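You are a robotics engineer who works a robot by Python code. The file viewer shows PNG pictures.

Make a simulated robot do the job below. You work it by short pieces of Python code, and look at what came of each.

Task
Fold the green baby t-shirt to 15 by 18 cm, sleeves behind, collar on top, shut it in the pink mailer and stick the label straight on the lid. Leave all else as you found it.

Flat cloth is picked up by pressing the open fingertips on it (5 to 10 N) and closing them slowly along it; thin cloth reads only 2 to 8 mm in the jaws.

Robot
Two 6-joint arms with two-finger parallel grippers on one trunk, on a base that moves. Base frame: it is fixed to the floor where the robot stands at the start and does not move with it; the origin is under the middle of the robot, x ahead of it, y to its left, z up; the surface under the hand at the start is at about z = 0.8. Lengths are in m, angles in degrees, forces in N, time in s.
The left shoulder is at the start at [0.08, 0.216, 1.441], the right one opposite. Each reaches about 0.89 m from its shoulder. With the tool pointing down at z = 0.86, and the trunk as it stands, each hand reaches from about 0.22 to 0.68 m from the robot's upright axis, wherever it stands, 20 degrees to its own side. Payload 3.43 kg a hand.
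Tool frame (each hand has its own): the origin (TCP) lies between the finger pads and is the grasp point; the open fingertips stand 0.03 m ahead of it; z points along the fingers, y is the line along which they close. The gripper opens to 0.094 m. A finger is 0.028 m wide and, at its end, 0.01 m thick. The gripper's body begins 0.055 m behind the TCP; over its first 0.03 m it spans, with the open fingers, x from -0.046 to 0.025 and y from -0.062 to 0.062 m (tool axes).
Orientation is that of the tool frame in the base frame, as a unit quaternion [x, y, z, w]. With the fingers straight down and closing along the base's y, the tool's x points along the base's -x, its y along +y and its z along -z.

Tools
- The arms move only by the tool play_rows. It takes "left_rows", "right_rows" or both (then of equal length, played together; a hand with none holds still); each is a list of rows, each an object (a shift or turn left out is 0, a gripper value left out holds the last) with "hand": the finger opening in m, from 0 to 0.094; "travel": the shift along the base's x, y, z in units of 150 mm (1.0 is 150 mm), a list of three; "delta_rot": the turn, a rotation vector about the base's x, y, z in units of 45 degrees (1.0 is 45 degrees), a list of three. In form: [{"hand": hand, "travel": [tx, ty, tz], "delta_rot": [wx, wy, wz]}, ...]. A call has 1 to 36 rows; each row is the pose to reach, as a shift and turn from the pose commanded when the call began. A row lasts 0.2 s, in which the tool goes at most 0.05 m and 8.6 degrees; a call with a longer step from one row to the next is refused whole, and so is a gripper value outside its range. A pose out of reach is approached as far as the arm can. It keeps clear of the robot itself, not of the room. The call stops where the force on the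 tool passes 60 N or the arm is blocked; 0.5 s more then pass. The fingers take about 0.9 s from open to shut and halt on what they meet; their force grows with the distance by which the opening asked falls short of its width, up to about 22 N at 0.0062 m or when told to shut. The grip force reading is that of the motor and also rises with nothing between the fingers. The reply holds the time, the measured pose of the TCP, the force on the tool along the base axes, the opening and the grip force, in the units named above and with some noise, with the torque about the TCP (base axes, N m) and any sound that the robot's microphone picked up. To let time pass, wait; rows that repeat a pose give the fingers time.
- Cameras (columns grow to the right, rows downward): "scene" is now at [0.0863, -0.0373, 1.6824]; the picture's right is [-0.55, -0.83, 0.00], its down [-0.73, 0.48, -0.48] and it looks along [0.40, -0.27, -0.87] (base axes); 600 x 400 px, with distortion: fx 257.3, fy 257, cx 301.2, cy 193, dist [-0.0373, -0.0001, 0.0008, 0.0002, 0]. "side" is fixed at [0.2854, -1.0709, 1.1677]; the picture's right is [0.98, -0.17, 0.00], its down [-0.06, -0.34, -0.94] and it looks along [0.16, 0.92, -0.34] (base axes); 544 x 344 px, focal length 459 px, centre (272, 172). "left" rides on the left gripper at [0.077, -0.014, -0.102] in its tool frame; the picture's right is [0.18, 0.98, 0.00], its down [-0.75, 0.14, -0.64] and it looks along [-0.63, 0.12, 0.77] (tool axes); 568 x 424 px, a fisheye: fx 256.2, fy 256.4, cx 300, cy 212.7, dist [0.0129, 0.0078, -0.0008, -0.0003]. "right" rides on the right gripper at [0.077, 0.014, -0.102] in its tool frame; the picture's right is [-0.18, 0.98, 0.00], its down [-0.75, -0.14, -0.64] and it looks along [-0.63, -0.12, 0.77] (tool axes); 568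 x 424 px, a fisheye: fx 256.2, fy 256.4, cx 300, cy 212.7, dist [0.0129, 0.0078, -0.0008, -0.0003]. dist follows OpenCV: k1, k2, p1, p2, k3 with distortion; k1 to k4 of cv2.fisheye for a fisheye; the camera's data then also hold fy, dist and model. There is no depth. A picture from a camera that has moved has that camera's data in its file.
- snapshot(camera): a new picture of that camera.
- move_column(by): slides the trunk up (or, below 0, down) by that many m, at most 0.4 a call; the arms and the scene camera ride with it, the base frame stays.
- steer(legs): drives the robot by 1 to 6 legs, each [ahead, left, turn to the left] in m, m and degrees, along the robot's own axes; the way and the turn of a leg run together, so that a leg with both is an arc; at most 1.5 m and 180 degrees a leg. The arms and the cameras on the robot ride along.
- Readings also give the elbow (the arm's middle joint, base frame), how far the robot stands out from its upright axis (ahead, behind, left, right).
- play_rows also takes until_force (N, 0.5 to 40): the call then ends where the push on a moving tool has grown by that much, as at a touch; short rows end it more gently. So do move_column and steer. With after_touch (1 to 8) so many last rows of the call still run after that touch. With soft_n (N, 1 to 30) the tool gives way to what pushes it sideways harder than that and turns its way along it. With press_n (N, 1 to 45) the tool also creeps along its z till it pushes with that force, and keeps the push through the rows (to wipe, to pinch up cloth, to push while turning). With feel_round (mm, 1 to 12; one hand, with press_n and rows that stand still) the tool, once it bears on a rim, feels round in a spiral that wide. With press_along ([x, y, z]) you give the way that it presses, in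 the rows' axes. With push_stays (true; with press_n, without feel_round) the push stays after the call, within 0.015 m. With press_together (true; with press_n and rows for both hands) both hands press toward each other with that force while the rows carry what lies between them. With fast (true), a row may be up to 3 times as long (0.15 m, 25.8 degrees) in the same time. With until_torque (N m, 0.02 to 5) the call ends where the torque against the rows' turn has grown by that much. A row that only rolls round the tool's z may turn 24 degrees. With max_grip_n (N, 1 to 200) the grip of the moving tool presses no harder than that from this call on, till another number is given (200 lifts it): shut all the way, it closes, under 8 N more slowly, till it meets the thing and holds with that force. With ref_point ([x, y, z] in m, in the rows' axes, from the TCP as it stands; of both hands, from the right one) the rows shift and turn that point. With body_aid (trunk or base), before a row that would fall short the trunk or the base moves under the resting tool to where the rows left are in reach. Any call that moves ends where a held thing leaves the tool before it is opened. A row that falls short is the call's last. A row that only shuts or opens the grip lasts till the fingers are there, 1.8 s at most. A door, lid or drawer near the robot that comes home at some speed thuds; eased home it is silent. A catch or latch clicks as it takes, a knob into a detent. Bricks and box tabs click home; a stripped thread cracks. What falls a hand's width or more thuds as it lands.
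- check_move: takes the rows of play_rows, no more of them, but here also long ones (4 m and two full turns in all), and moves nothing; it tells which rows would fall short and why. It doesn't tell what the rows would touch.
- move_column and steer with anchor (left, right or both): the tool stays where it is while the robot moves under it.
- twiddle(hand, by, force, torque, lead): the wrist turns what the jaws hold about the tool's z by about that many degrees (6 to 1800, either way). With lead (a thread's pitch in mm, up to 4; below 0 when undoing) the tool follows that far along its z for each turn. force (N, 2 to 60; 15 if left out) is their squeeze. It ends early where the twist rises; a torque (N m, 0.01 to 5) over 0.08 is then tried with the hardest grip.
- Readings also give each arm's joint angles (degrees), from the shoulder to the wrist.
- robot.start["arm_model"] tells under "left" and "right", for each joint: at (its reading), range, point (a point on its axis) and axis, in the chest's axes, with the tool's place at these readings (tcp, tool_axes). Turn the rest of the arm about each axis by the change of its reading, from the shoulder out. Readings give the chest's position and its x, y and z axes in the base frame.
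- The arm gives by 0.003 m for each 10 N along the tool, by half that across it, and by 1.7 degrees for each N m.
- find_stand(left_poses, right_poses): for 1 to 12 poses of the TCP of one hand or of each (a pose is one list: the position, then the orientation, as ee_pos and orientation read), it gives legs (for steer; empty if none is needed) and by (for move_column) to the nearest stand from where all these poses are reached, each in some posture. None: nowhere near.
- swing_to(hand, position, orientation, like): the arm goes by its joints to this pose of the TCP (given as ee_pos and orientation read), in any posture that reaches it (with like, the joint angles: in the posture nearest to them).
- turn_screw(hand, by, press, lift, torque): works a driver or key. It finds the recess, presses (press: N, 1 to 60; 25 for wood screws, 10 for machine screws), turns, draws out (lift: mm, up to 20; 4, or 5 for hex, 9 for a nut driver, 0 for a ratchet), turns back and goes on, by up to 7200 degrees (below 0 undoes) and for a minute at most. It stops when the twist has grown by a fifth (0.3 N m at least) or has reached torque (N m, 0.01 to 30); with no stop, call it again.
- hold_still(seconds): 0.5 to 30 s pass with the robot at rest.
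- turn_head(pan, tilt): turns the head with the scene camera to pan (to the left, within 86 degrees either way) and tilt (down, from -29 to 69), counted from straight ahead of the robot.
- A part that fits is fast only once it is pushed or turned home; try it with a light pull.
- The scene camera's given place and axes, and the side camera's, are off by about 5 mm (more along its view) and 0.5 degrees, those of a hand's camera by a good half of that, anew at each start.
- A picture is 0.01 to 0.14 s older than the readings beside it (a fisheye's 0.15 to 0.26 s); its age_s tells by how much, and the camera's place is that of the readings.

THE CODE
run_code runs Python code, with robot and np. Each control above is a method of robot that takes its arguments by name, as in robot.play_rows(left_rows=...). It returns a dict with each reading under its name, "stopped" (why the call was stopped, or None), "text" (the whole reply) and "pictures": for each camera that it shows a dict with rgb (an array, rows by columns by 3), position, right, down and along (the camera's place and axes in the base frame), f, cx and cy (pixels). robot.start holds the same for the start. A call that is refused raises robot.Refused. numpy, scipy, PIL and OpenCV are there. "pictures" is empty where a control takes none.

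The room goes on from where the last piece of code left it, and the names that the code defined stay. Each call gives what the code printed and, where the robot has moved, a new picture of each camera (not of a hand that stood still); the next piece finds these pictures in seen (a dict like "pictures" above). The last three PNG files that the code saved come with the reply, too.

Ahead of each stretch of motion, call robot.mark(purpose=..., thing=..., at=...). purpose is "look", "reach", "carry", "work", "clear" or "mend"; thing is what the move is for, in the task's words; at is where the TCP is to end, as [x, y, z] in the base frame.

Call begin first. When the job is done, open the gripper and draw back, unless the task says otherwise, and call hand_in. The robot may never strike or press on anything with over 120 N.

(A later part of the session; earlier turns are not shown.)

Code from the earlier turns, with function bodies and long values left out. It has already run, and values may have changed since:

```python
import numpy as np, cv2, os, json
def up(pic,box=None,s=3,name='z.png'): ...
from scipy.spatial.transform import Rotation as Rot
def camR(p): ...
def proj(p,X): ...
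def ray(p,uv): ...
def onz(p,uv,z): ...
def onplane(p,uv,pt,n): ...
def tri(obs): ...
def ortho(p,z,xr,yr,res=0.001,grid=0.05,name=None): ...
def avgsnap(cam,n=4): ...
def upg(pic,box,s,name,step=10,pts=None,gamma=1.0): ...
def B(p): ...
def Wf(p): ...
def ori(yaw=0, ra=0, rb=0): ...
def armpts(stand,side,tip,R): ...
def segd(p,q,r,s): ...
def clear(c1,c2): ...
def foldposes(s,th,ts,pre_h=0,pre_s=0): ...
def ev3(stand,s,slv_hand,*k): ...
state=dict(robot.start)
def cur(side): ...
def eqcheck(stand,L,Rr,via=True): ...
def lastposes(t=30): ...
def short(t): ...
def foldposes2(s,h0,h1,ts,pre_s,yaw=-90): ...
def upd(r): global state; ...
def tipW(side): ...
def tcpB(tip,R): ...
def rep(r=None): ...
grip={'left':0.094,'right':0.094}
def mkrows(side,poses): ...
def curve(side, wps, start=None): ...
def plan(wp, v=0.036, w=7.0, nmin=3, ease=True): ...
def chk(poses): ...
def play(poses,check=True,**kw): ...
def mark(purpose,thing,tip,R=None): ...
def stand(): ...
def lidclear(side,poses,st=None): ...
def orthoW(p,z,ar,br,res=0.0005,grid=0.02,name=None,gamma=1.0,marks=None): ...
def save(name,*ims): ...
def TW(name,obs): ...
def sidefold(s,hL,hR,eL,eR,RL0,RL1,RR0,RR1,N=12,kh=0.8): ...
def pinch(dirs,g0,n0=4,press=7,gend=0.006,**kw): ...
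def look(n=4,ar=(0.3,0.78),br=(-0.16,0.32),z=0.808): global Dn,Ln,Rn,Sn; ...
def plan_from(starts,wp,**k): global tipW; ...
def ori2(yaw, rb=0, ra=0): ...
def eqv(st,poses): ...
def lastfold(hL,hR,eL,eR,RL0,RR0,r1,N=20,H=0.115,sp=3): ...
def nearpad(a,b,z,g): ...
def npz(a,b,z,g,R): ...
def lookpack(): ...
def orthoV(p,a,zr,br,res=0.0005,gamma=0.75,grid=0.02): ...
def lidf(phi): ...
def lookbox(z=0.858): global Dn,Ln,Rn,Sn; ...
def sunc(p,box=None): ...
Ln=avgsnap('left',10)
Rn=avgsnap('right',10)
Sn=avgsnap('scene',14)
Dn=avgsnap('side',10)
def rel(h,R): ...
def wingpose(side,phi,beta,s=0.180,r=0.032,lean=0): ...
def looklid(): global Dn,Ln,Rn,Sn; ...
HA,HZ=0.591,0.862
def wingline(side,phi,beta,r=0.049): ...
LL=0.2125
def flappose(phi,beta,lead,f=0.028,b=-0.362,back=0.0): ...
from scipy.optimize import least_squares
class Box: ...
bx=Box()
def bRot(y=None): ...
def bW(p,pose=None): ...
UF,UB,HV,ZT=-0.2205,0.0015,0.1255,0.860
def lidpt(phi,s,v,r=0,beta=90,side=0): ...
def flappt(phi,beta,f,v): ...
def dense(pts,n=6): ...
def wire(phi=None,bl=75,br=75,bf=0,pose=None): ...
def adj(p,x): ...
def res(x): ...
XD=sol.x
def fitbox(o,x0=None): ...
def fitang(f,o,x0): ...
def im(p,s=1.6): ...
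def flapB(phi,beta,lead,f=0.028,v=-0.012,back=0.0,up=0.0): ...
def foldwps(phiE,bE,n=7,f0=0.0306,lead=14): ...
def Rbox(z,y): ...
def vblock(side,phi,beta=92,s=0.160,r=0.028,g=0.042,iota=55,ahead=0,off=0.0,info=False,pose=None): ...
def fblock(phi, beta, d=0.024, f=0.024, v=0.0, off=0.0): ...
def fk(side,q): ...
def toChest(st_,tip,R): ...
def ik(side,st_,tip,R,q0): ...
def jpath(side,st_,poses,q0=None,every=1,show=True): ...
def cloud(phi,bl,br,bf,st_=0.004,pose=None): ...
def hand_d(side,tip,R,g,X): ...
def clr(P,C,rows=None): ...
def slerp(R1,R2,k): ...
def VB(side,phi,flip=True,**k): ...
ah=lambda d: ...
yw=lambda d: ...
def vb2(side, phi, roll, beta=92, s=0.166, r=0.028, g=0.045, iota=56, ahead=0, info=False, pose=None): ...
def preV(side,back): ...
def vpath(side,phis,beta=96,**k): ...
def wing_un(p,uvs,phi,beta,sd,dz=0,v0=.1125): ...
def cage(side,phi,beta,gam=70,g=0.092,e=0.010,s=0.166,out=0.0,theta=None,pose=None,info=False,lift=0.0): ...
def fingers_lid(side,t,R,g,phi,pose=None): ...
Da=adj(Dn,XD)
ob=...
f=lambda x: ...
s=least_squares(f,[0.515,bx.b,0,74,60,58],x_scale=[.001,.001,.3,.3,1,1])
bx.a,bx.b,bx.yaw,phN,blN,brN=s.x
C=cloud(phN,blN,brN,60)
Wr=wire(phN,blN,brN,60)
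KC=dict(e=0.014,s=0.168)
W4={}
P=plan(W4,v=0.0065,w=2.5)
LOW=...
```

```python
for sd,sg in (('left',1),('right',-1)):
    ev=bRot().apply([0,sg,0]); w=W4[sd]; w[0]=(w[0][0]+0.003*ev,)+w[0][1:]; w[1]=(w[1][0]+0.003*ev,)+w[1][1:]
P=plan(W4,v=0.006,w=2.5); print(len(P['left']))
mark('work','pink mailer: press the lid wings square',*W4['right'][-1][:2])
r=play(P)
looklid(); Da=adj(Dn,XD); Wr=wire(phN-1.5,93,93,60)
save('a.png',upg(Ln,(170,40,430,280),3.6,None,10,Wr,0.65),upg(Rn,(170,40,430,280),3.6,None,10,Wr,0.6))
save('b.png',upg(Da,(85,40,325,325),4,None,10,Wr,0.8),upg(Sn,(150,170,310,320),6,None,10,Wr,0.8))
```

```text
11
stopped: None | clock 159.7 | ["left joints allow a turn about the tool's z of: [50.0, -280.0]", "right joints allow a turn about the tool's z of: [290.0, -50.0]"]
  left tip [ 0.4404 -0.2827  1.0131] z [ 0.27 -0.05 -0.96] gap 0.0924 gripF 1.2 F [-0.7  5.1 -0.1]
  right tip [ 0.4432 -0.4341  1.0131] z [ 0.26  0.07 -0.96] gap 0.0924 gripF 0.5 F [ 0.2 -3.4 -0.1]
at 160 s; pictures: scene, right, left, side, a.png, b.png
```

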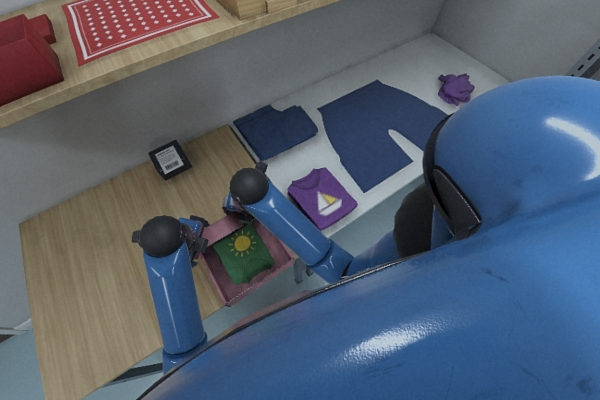

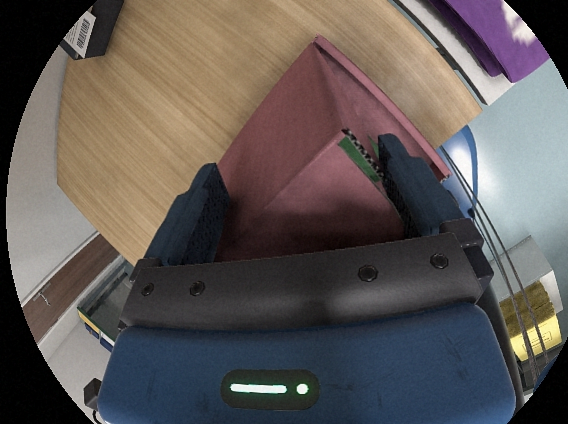

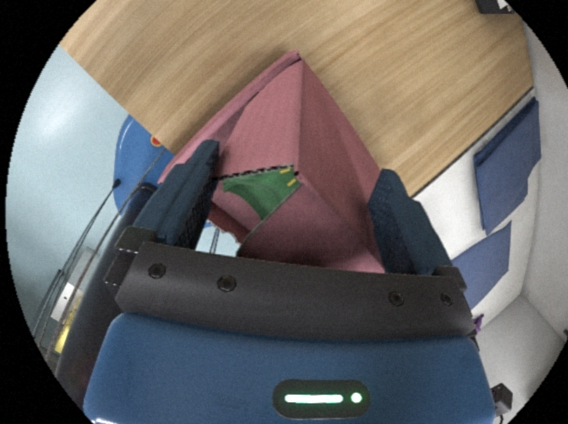

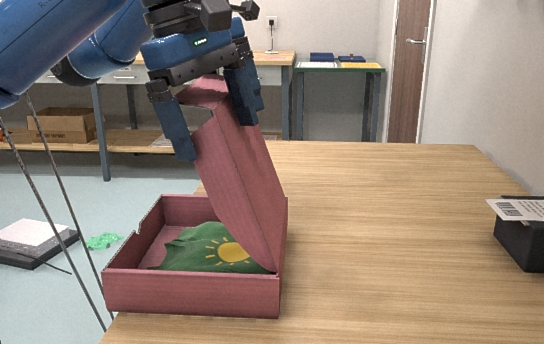

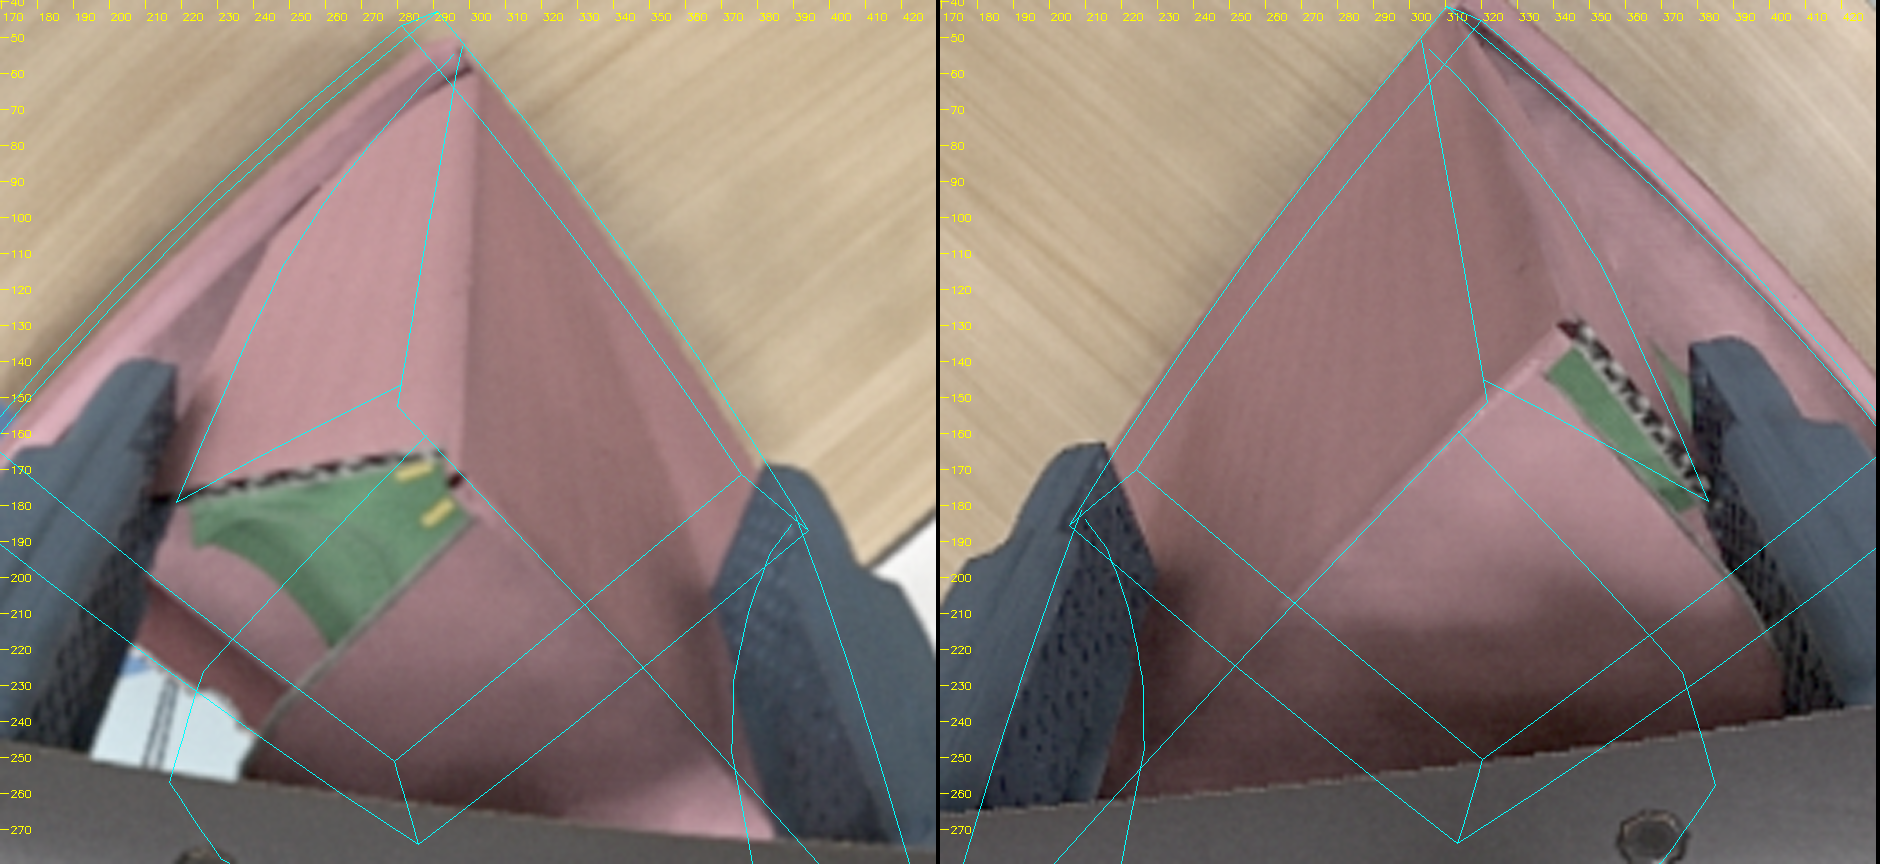

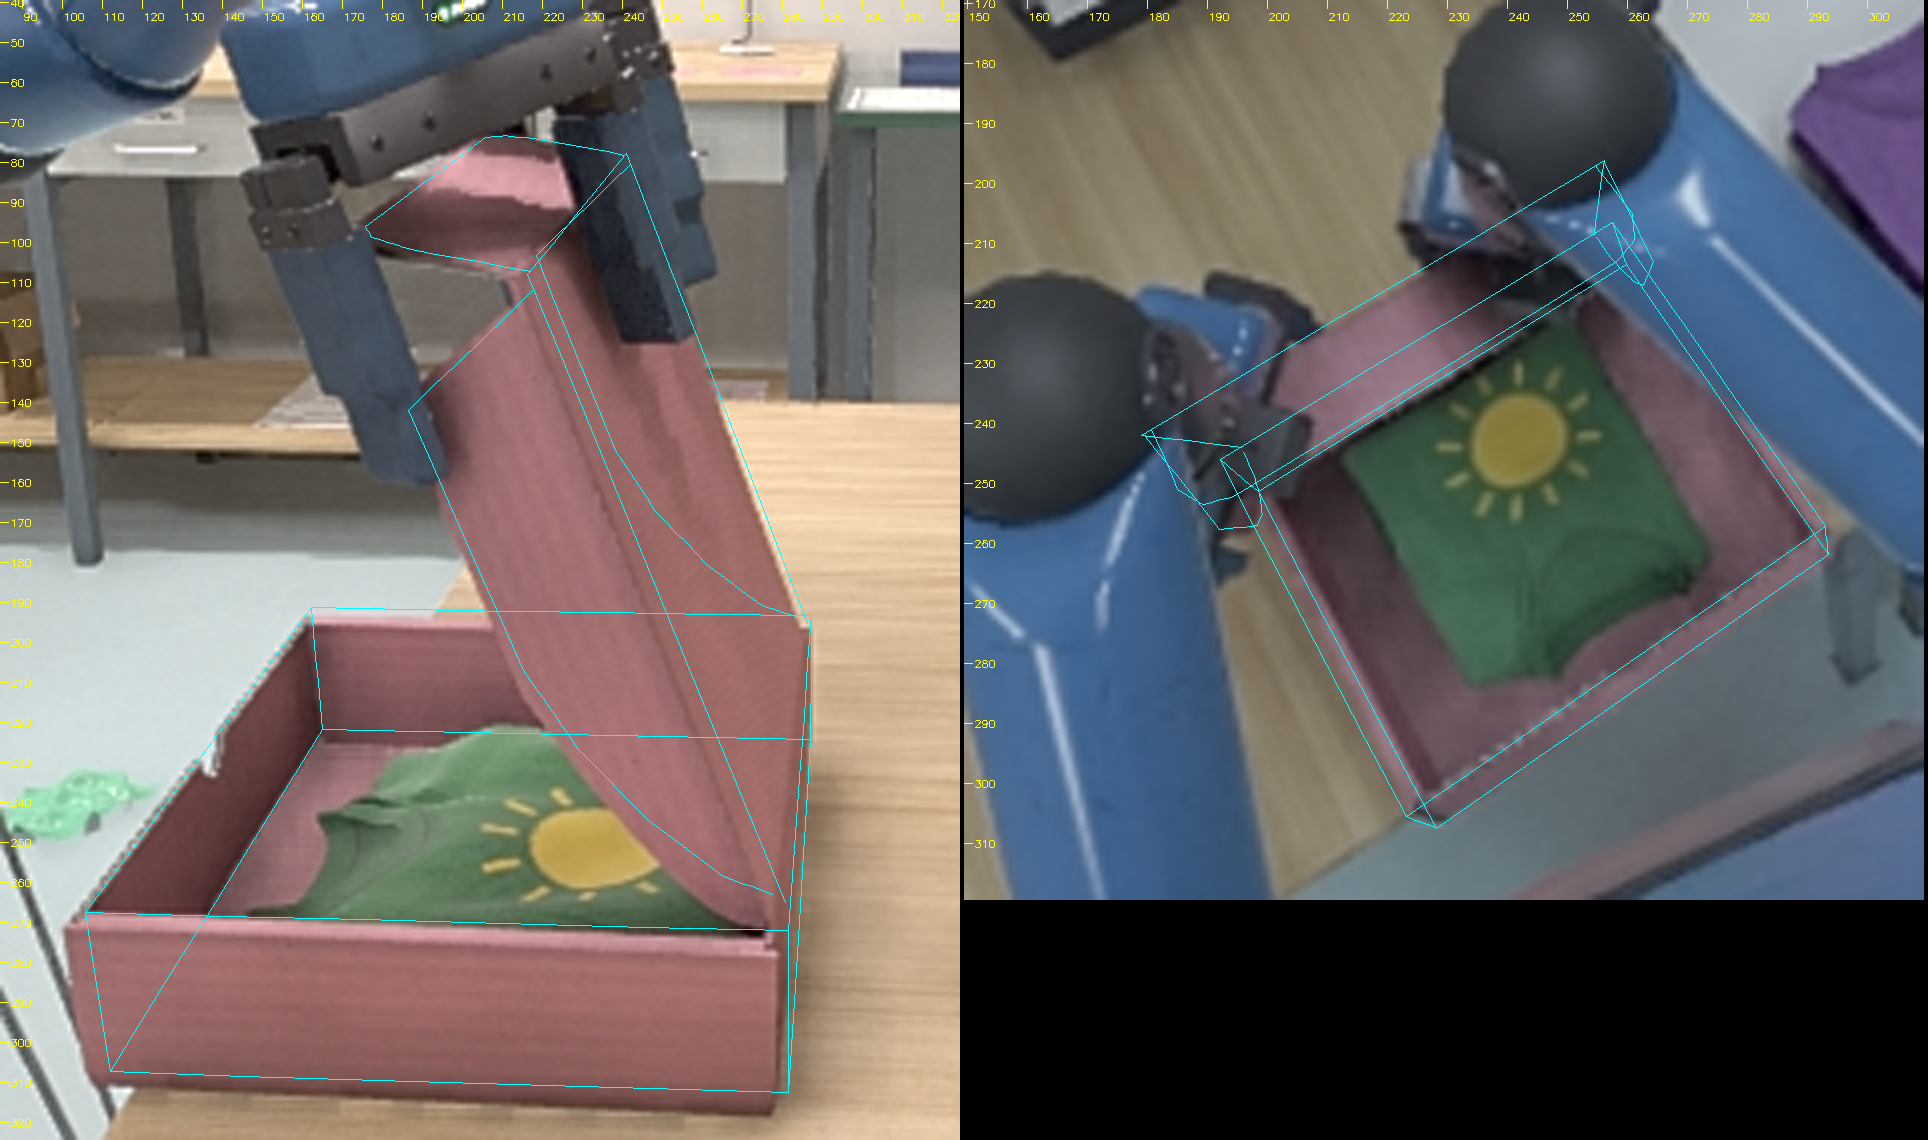

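```python
ob=[(Da,lambda x:[UF,-HV,ZT],(100,271)),(Da,lambda x:[UB,-HV,ZT],(278,277.5)),(Da,lambda x:[UF,-HV,.8],(106.5,310.5)),(Da,lambda x:[UB,-HV,.8],(277.3,318)),(Da,lambda x:[UF,HV,ZT],(160,193.7)),(Da,lambda x:[UB,HV,ZT],(286.5,196.3)),
    (Ln,lambda x:[UB,HV,ZT],(296,49.5)),(Rn,lambda x:[UB,-HV,ZT],(318,36)),
    (Ln,lambda x:lidpt(x[3],.208,.1125),(293,165)),(Ln,lambda x:lidpt(x[3],.189,.1125,.049,x[4],1),(210,177.5)),
    (Rn,lambda x:lidpt(x[3],.208,-.1125),(345,130)),(Rn,lambda x:lidpt(x[3],.189,-.1125,.049,x[5],-1),(382,176)),(Da,lambda x:lidpt(x[3],LL,-.1125),(210.5,109))]
f=lambda x:np.concatenate([proj(p,B(bW(X(x),x[:3])))-uv for p,X,uv in ob])
s=least_squares(f,[bx.a,bx.b,bx.yaw,70,80,105],x_scale=[.001,.001,.3,.3,1,1]); print(s.x,s.fun.round(1)); bx.a,bx.b,bx.yaw,phN,blN,brN=s.x
for sd,sg,be_ in (('left',1,blN),('right',-1,brN)):
    t,R=tipW(sd); print(sd,fingers_lid(sd,t,R,0.0924,phN))
    print(' wing edge in tool',R.inv().apply(bW([lidpt(phN,s_,sg*.1125,.049,be_,sg) for s_ in (0.17,0.189)])-t))
C=cloud(phN,blN,brN,60); 
for k in C: print(k,[{h:round(float(d)*1000,1) for h,d in hand_d(sd,*tipW(sd),0.0924,C[k]).items()} for sd in ('left','right')])
```

```text
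[  0.5162  -0.3672   1.2834  70.1358  75.9378 104.5941] [ 1.1  0.8  1.6 -0.8  0.9  1.6  2.4 -0.3 -0.2 -0.2 -0.3 -0.7 -0.2  1.  -0.4 -0.9  1.2  1.5  0.9 -0.7 -1.5 -0.1  3.2  6.   2.2  1.2]
left top s0.168 d0.068 phiT 71.1 | wing s0.169 v0.000 n0.057 gap60 -0.0299
 wing edge in tool [[ 0.0034 -0.0482 -0.0027]
 [ 0.0016 -0.0483 -0.0217]]
right top s0.168 d0.090 phiT 70.7 | wing s0.169 v-0.020 n0.058 gap60 -0.0477
 wing edge in tool [[ 0.0011  0.0453 -0.0025]
 [-0.0007  0.0454 -0.0214]]
lid [{'f+': 4.4, 'f-': 40.3, 'body': 37.1}, {'f+': 34.9, 'f-': 3.4, 'body': 37.1}]
wl [{'f+': 55.7, 'f-': -2.1, 'body': 44.5}, {'f+': 212.6, 'f-': 123.3, 'body': 118.0}]
wr [{'f+': 143.0, 'f-': 213.1, 'body': 134.6}, {'f+': 0.9, 'f-': 74.8, 'body': 44.9}]
flap [{'f+': 5.8, 'f-': 19.2, 'body': 15.9}, {'f+': 4.1, 'f-': 5.0, 'body': 14.8}]
box [{'f+': 169.4, 'f-': 139.0, 'body': 214.1}, {'f+': 140.0, 'f-': 169.7, 'body': 216.0}]
at 160 s; pictures: none, as the robot has not moved
```

```python
for sd,be_ in (('left',blN),('right',brN)):
    t,R=cage(sd,phN,be_,84.5,info=True,**KC); t0,R0_=tipW(sd); print(sd,t-t0,(R*R0_.inv()).as_rotvec(degrees=True))
# keep each hand's present place on the lid, turn it with the lid
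def withlid(side,t,R,dphi,dgam=0.0,da=0.0,db=0.0):
    ax=bRot().apply([0,1,0]); H=bW([0,0,HZ]); Q=Rot.from_rotvec(-np.radians(dphi)*ax)
    y=R.apply([0,1,0]); y=y*np.sign(y@ax); R=Rot.from_rotvec(np.radians(dgam)*y)*R
    return H+Q.apply(t-H)+[da,db,0],Q*R
tL,RL_=tipW('left'); tR,RR_=tipW('right')
es,n=lidf(phN); esW=bRot().apply(es)
piv=tL+RL_.apply([-0.0115,0.046,0])
def leftfix(k):
    Q=Rot.from_rotvec(np.radians(5.6*k)*esW*np.sign(np.cross(esW,-RL_.apply([0,1,0]))@bRot().apply(n))); R=Q*RL_; g=0.092-0.011*k
    return piv-R.apply([-0.0115,g/2,0]),R,g
t,R,g=leftfix(1); print(fingers_lid('left',t,R,g,phN),R.inv().apply(bW([lidpt(phN,.18,.1125,.049,b_,1) for b_ in (88,93,98)])-t),g/2)
W5={'left':[],'right':[]}
for k,dp in ((0.5,1.0),(1,3.5),(1,7),(1,10)):
    t,R,g=leftfix(k); W5['left'].append((*withlid('left',t,R,dp,dp*0.6),g)); W5['right'].append((*withlid('right',tR,RR_,dp,dp*0.6),None))
print([ (w[0],w[1].apply([0,0,1]).round(2)) for w in W5['left']]); print([(w[0],w[1].apply([0,0,1]).round(2)) for w in W5['right']])
print(fingers_lid('left',*W5['left'][-1],phN-10)); print(fingers_lid('right',*W5['right'][-1][:2],0.092,phN-10))
P=plan(W5,v=0.007,w=2.0); print(len(P['left']),short(chk(P)))
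```

```text
left 70.13580256759809 75.93779425593955 theta 40.2 d 0.066 z [ 0.27 -0.06 -0.96]
left [-0.0016  0.0029  0.0003] [ 0.2746 -0.2623 -1.7375]
right 70.13580256759809 104.59413016898141 theta 40.6 d 0.090 z [ 0.27  0.06 -0.96]
right [-0.0013  0.0001  0.0001] [-0.1375 -0.2821  0.6001]
top s0.168 d0.068 phiT 71.0 | wing s0.169 v-0.014 n0.056 gap60 -0.0410 [[ 0.003  -0.046  -0.0128]
 [-0.0001 -0.0431 -0.0125]
 [-0.0029 -0.0399 -0.0123]] 0.0405
[(array([ 0.4378, -0.2859,  1.0118]), array([ 0.28, -0.06, -0.96])), (array([ 0.4316, -0.289 ,  1.0083]), array([ 0.31, -0.09, -0.95])), (array([ 0.4228, -0.2892,  1.003 ]), array([ 0.34, -0.11, -0.93])), (array([ 0.4155, -0.2894,  0.998 ]), array([ 0.37, -0.13, -0.92]))]
[(array([ 0.4406, -0.4341,  1.0118]), array([ 0.27,  0.08, -0.96])), (array([ 0.4342, -0.4343,  1.0083]), array([ 0.3 ,  0.09, -0.95])), (array([ 0.4254, -0.4345,  1.0029]), array([ 0.33,  0.12, -0.94])), (array([ 0.4181, -0.4346,  0.9979]), array([ 0.35,  0.14, -0.93]))]
top s0.169 d0.068 phiT 61.1 | wing s0.170 v-0.013 n0.055 gap60 -0.0408
top s0.170 d0.089 phiT 60.7 | wing s0.170 v-0.020 n0.057 gap60 -0.0476
8 ok
at 160 s; pictures: scene, side
```

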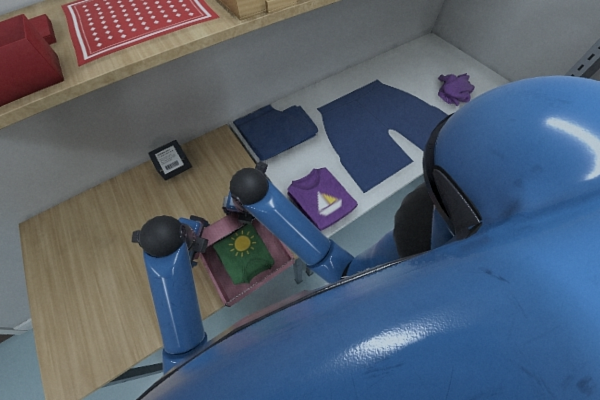

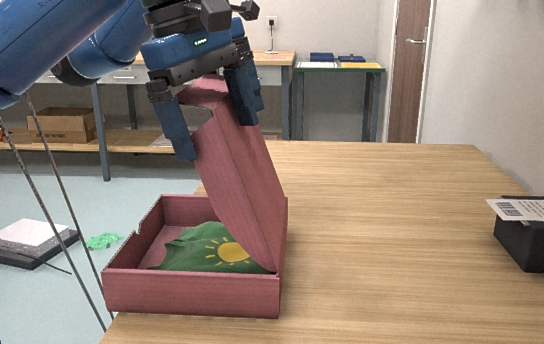

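```python
mark('work','pink mailer: shut the lid, wings inside',*W5['right'][-1][:2])
r=play(P)
looklid(); Da=adj(Dn,XD); Wr=wire(phN-10,94,105,60)
save('a.png',upg(Ln,(170,20,430,280),3.5,None,10,Wr,0.65),upg(Rn,(170,20,430,280),3.5,None,10,Wr,0.6))
save('b.png',upg(Da,(85,40,325,325),4,None,10,Wr,0.8))
```

```text
stopped: stopped in row 6 (left hand): the held thing left the tool; the commanded pose is now the measured one | clock 161.2 | ["left joints allow a turn about the tool's z of: [60.0, -270.0]", "right joints allow a turn about the tool's z of: [290.0, -50.0]", 'stopped in row 6 (left hand): the held thing left the tool; the commanded pose is now the measured one']
  left tip [ 0.4227 -0.2895  1.004 ] z [ 0.34 -0.11 -0.93] gap 0.0812 gripF 4.0 F [1.4 2.5 0.9]
  right tip [ 0.4247 -0.4348  1.0033] z [ 0.32  0.11 -0.94] gap 0.0924 gripF 1.5 F [ 0.7 -2.3 -0.3]
at 161 s; pictures: scene, right, left, side, a.png, b.png
```

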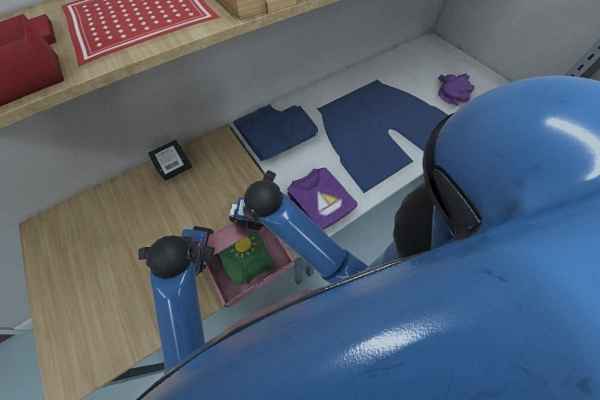

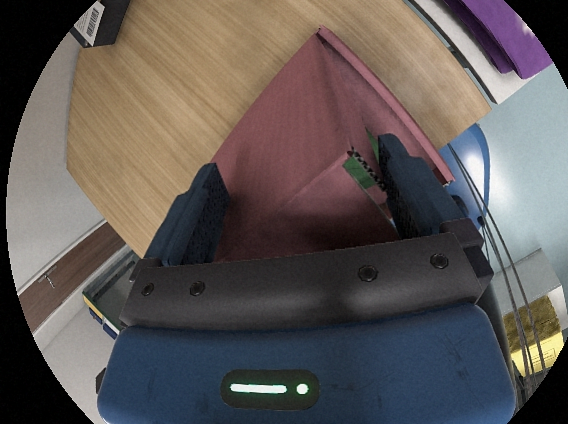

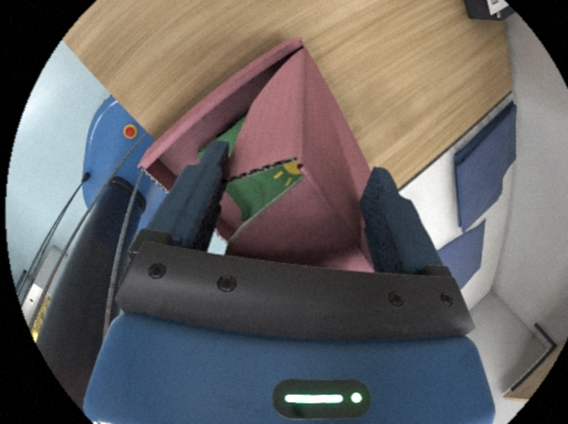

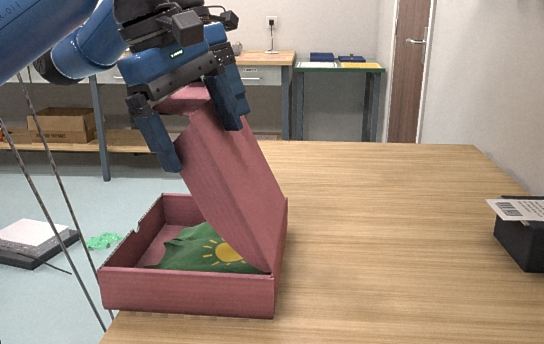

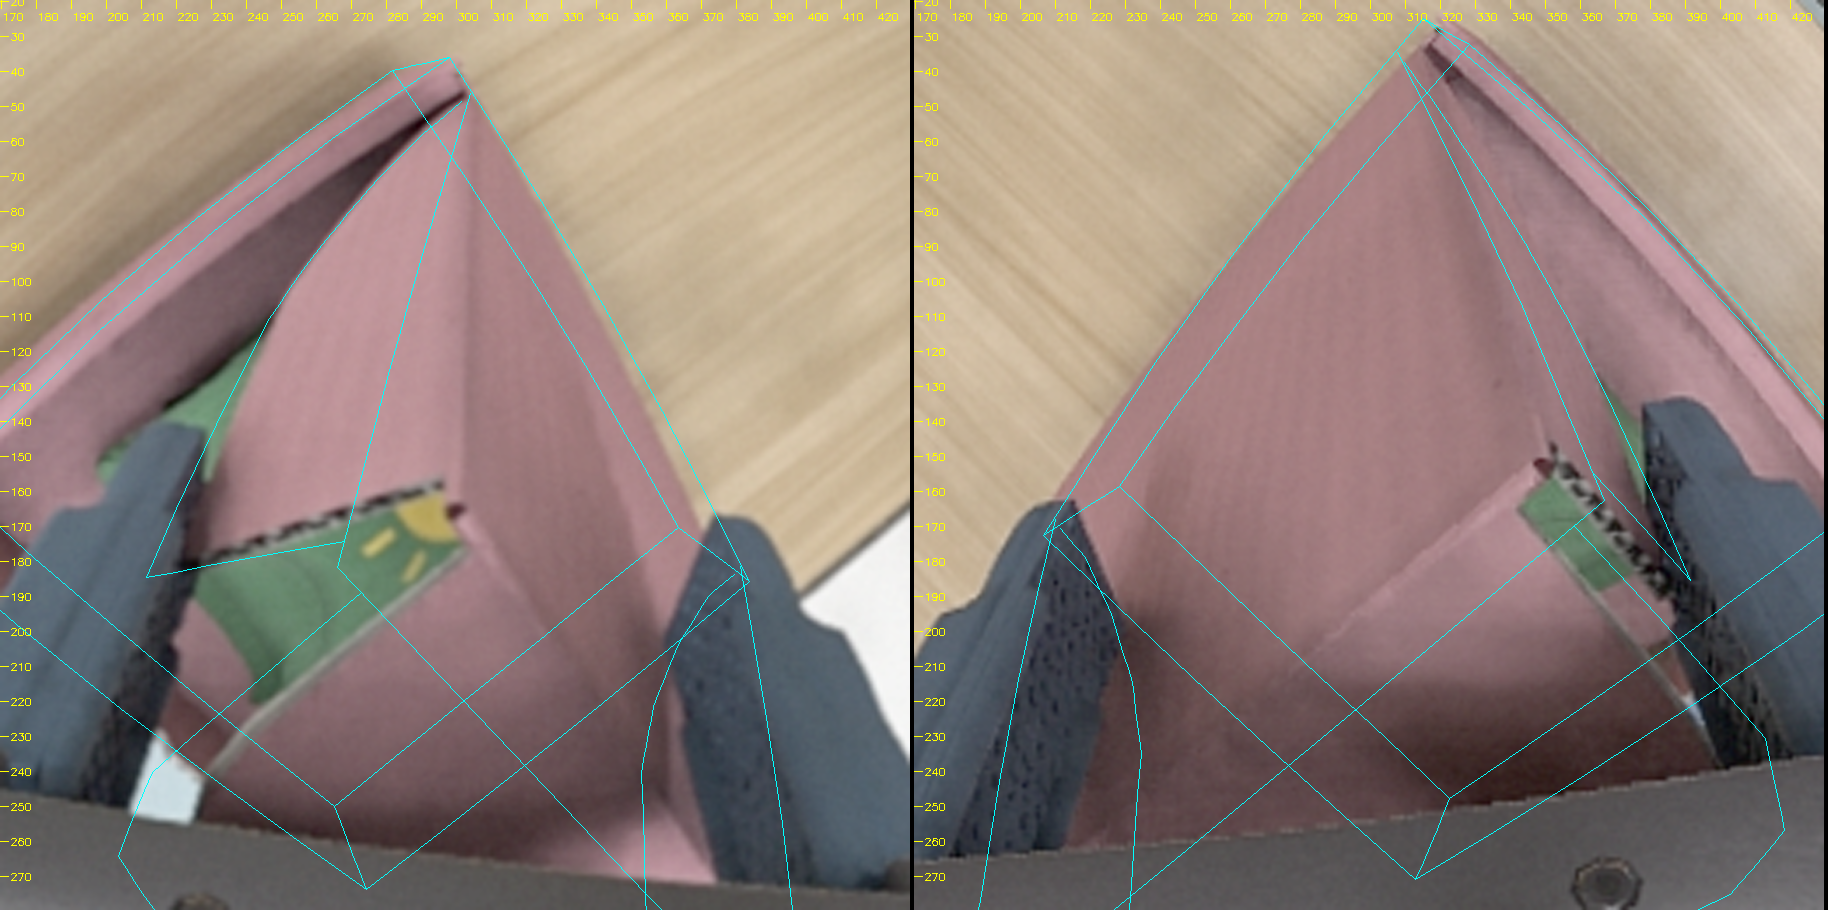

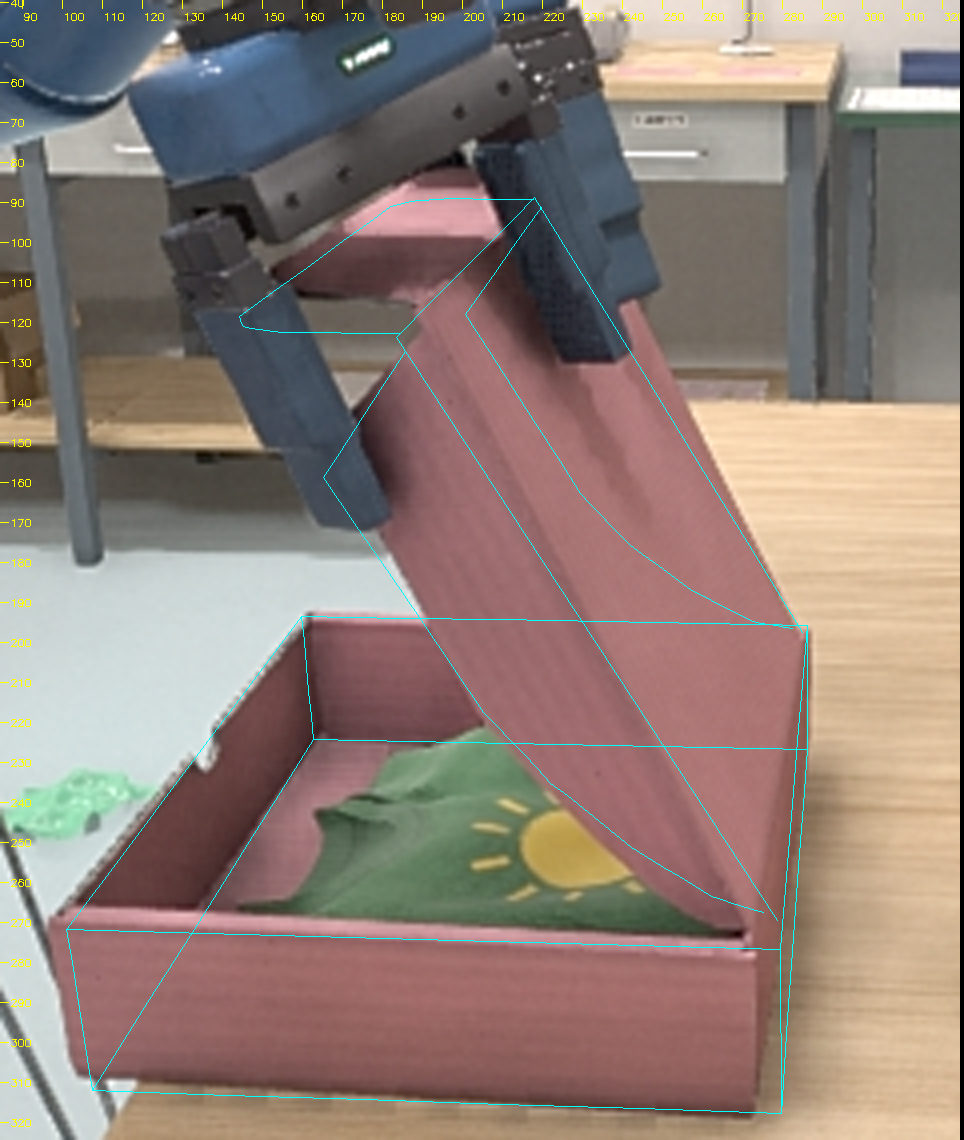

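```python
ob=[(Da,lambda x:[UF,-HV,ZT],(96.5,268)),(Da,lambda x:[UB,-HV,ZT],(273,278)),(Da,lambda x:[UF,-HV,.8],(103,308)),(Da,lambda x:[UB,-HV,.8],(273,317.5)),(Da,lambda x:[UF,HV,ZT],(160.5,192)),(Da,lambda x:[UB,HV,ZT],(286.5,197)),
    (Ln,lambda x:[UB,HV,ZT],(299,37.5)),(Rn,lambda x:[UB,-HV,ZT],(321,25)),(Ln,lambda x:[UF,HV,ZT],(138,166)),(Rn,lambda x:[UF,-HV,ZT],(453,183)),
    (Ln,lambda x:lidpt(x[3],.208,.1125),(297,158)),(Ln,lambda x:lidpt(x[3],.189,.1125,.049,x[4],1),(221,181)),
    (Rn,lambda x:lidpt(x[3],.208,-.1125),(351,149)),(Rn,lambda x:lidpt(x[3],.189,-.1125,.049,x[5],-1),(385,191)),(Da,lambda x:lidpt(x[3],LL,-.1125),(188,115.5))]
f=lambda x:np.concatenate([proj(p,B(bW(X(x),x[:3])))-uv for p,X,uv in ob])
s=least_squares(f,[bx.a,bx.b,bx.yaw,63,90,100],x_scale=[.001,.001,.3,.3,1,1]); print(s.x,s.fun.round(1)); bx.a,bx.b,bx.yaw,phN,blN,brN=s.x
for sd,sg,be_ in (('left',1,blN),('right',-1,brN)):
    t,R=tipW(sd); g=state[sd+'_finger_gap']; print(sd,fingers_lid(sd,t,R,g,phN))
    print(' wing edge in tool',R.inv().apply(bW([lidpt(phN,s_,sg*.1125,.049,be_,sg) for s_ in (0.17,0.189)])-t),g/2)
print(grip)
```

```text
[  0.5131  -0.3696  -0.5969  63.9724  93.9628 105.0405] [ 0.6  1.5  0.5 -0.4  0.6  1.5  0.8  1.2  0.6  0.5  0.2 -0.8  0.7 -0.3  0.5  2.2  1.3  1.5  3.9 -0.6  0.1  0.4  1.1 -1.2 -1.3  1.6  0.6  1.3  0.4  2.3]
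left top s0.169 d0.068 phiT 64.7 | wing s0.170 v-0.016 n0.058 gap60 -0.0439
 wing edge in tool [[ 0.0034 -0.0417 -0.0026]
 [ 0.0006 -0.0419 -0.0214]] 0.0406
right top s0.168 d0.089 phiT 64.8 | wing s0.167 v-0.018 n0.055 gap60 -0.0447
 wing edge in tool [[-0.0028  0.0454 -0.0047]
 [-0.006   0.0452 -0.0234]] 0.0462
{'left': 0.081, 'right': 0.092}
at 161 s; pictures: none, as the robot has not moved
```

```python
tL,RL_=tipW('left'); tR,RR_=tipW('right'); W6={'left':[],'right':[]}
for ph_,da in ((58,0.0),(52,0.002),(46,0.008),(40,0.022),(35,0.044),(32,0.066)):
    dp=phN-ph_
    for sd,t,R in (('left',tL,RL_),('right',tR,RR_)): W6[sd].append((*withlid(sd,t,R,dp,dp*0.5,da,da*0.25),None))
P=plan(W6,v=0.011,w=2.5); print(len(P['left']),short(chk(P)))
pz=(bx.a+0.066,bx.b+0.0165,bx.yaw); C=cloud(32,94,105,60,pose=pz); clr({s:P[s][-1:] for s in P},{k:C[k] for k in ('box',)}); clr({s:P[s][-1:] for s in P},{k:C[k] for k in ('flap',)})
mark('work','pink mailer: shut the lid, wings inside',*W6['right'][-1][:2])
r=play(P)
looklid(); Da=adj(Dn,XD); Wr=wire(32,94,105,60,pose=pz)
save('a.png',upg(Ln,(60,0,460,300),2.3,None,20,Wr,0.65),upg(Rn,(140,0,540,300),2.3,None,20,Wr,0.6))
save('b.png',upg(Da,(110,80,370,325),4.5,None,10,Wr,0.8))
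```

```text
13 ok
left 0:41box/f-
right 0:43box/f+
left 0:12flap/f-
right 0:6flap/f+
stopped: None | clock 164.3 | ["left joints allow a turn about the tool's z of: [50.0, -290.0]", "right joints allow a turn about the tool's z of: [290.0, -40.0]"]
  left tip [ 0.4278 -0.2724  0.9345] z [ 0.63 -0.31 -0.71] gap 0.0805 gripF 2.0 F [-4.2  0.2  1.4]
  right tip [ 0.4298 -0.4184  0.9354] z [ 0.59  0.28 -0.76] gap 0.0927 gripF 2.5 F [ 0.8 -1.6  0.1]
at 164 s; pictures: scene, right, left, side, a.png, b.png
```

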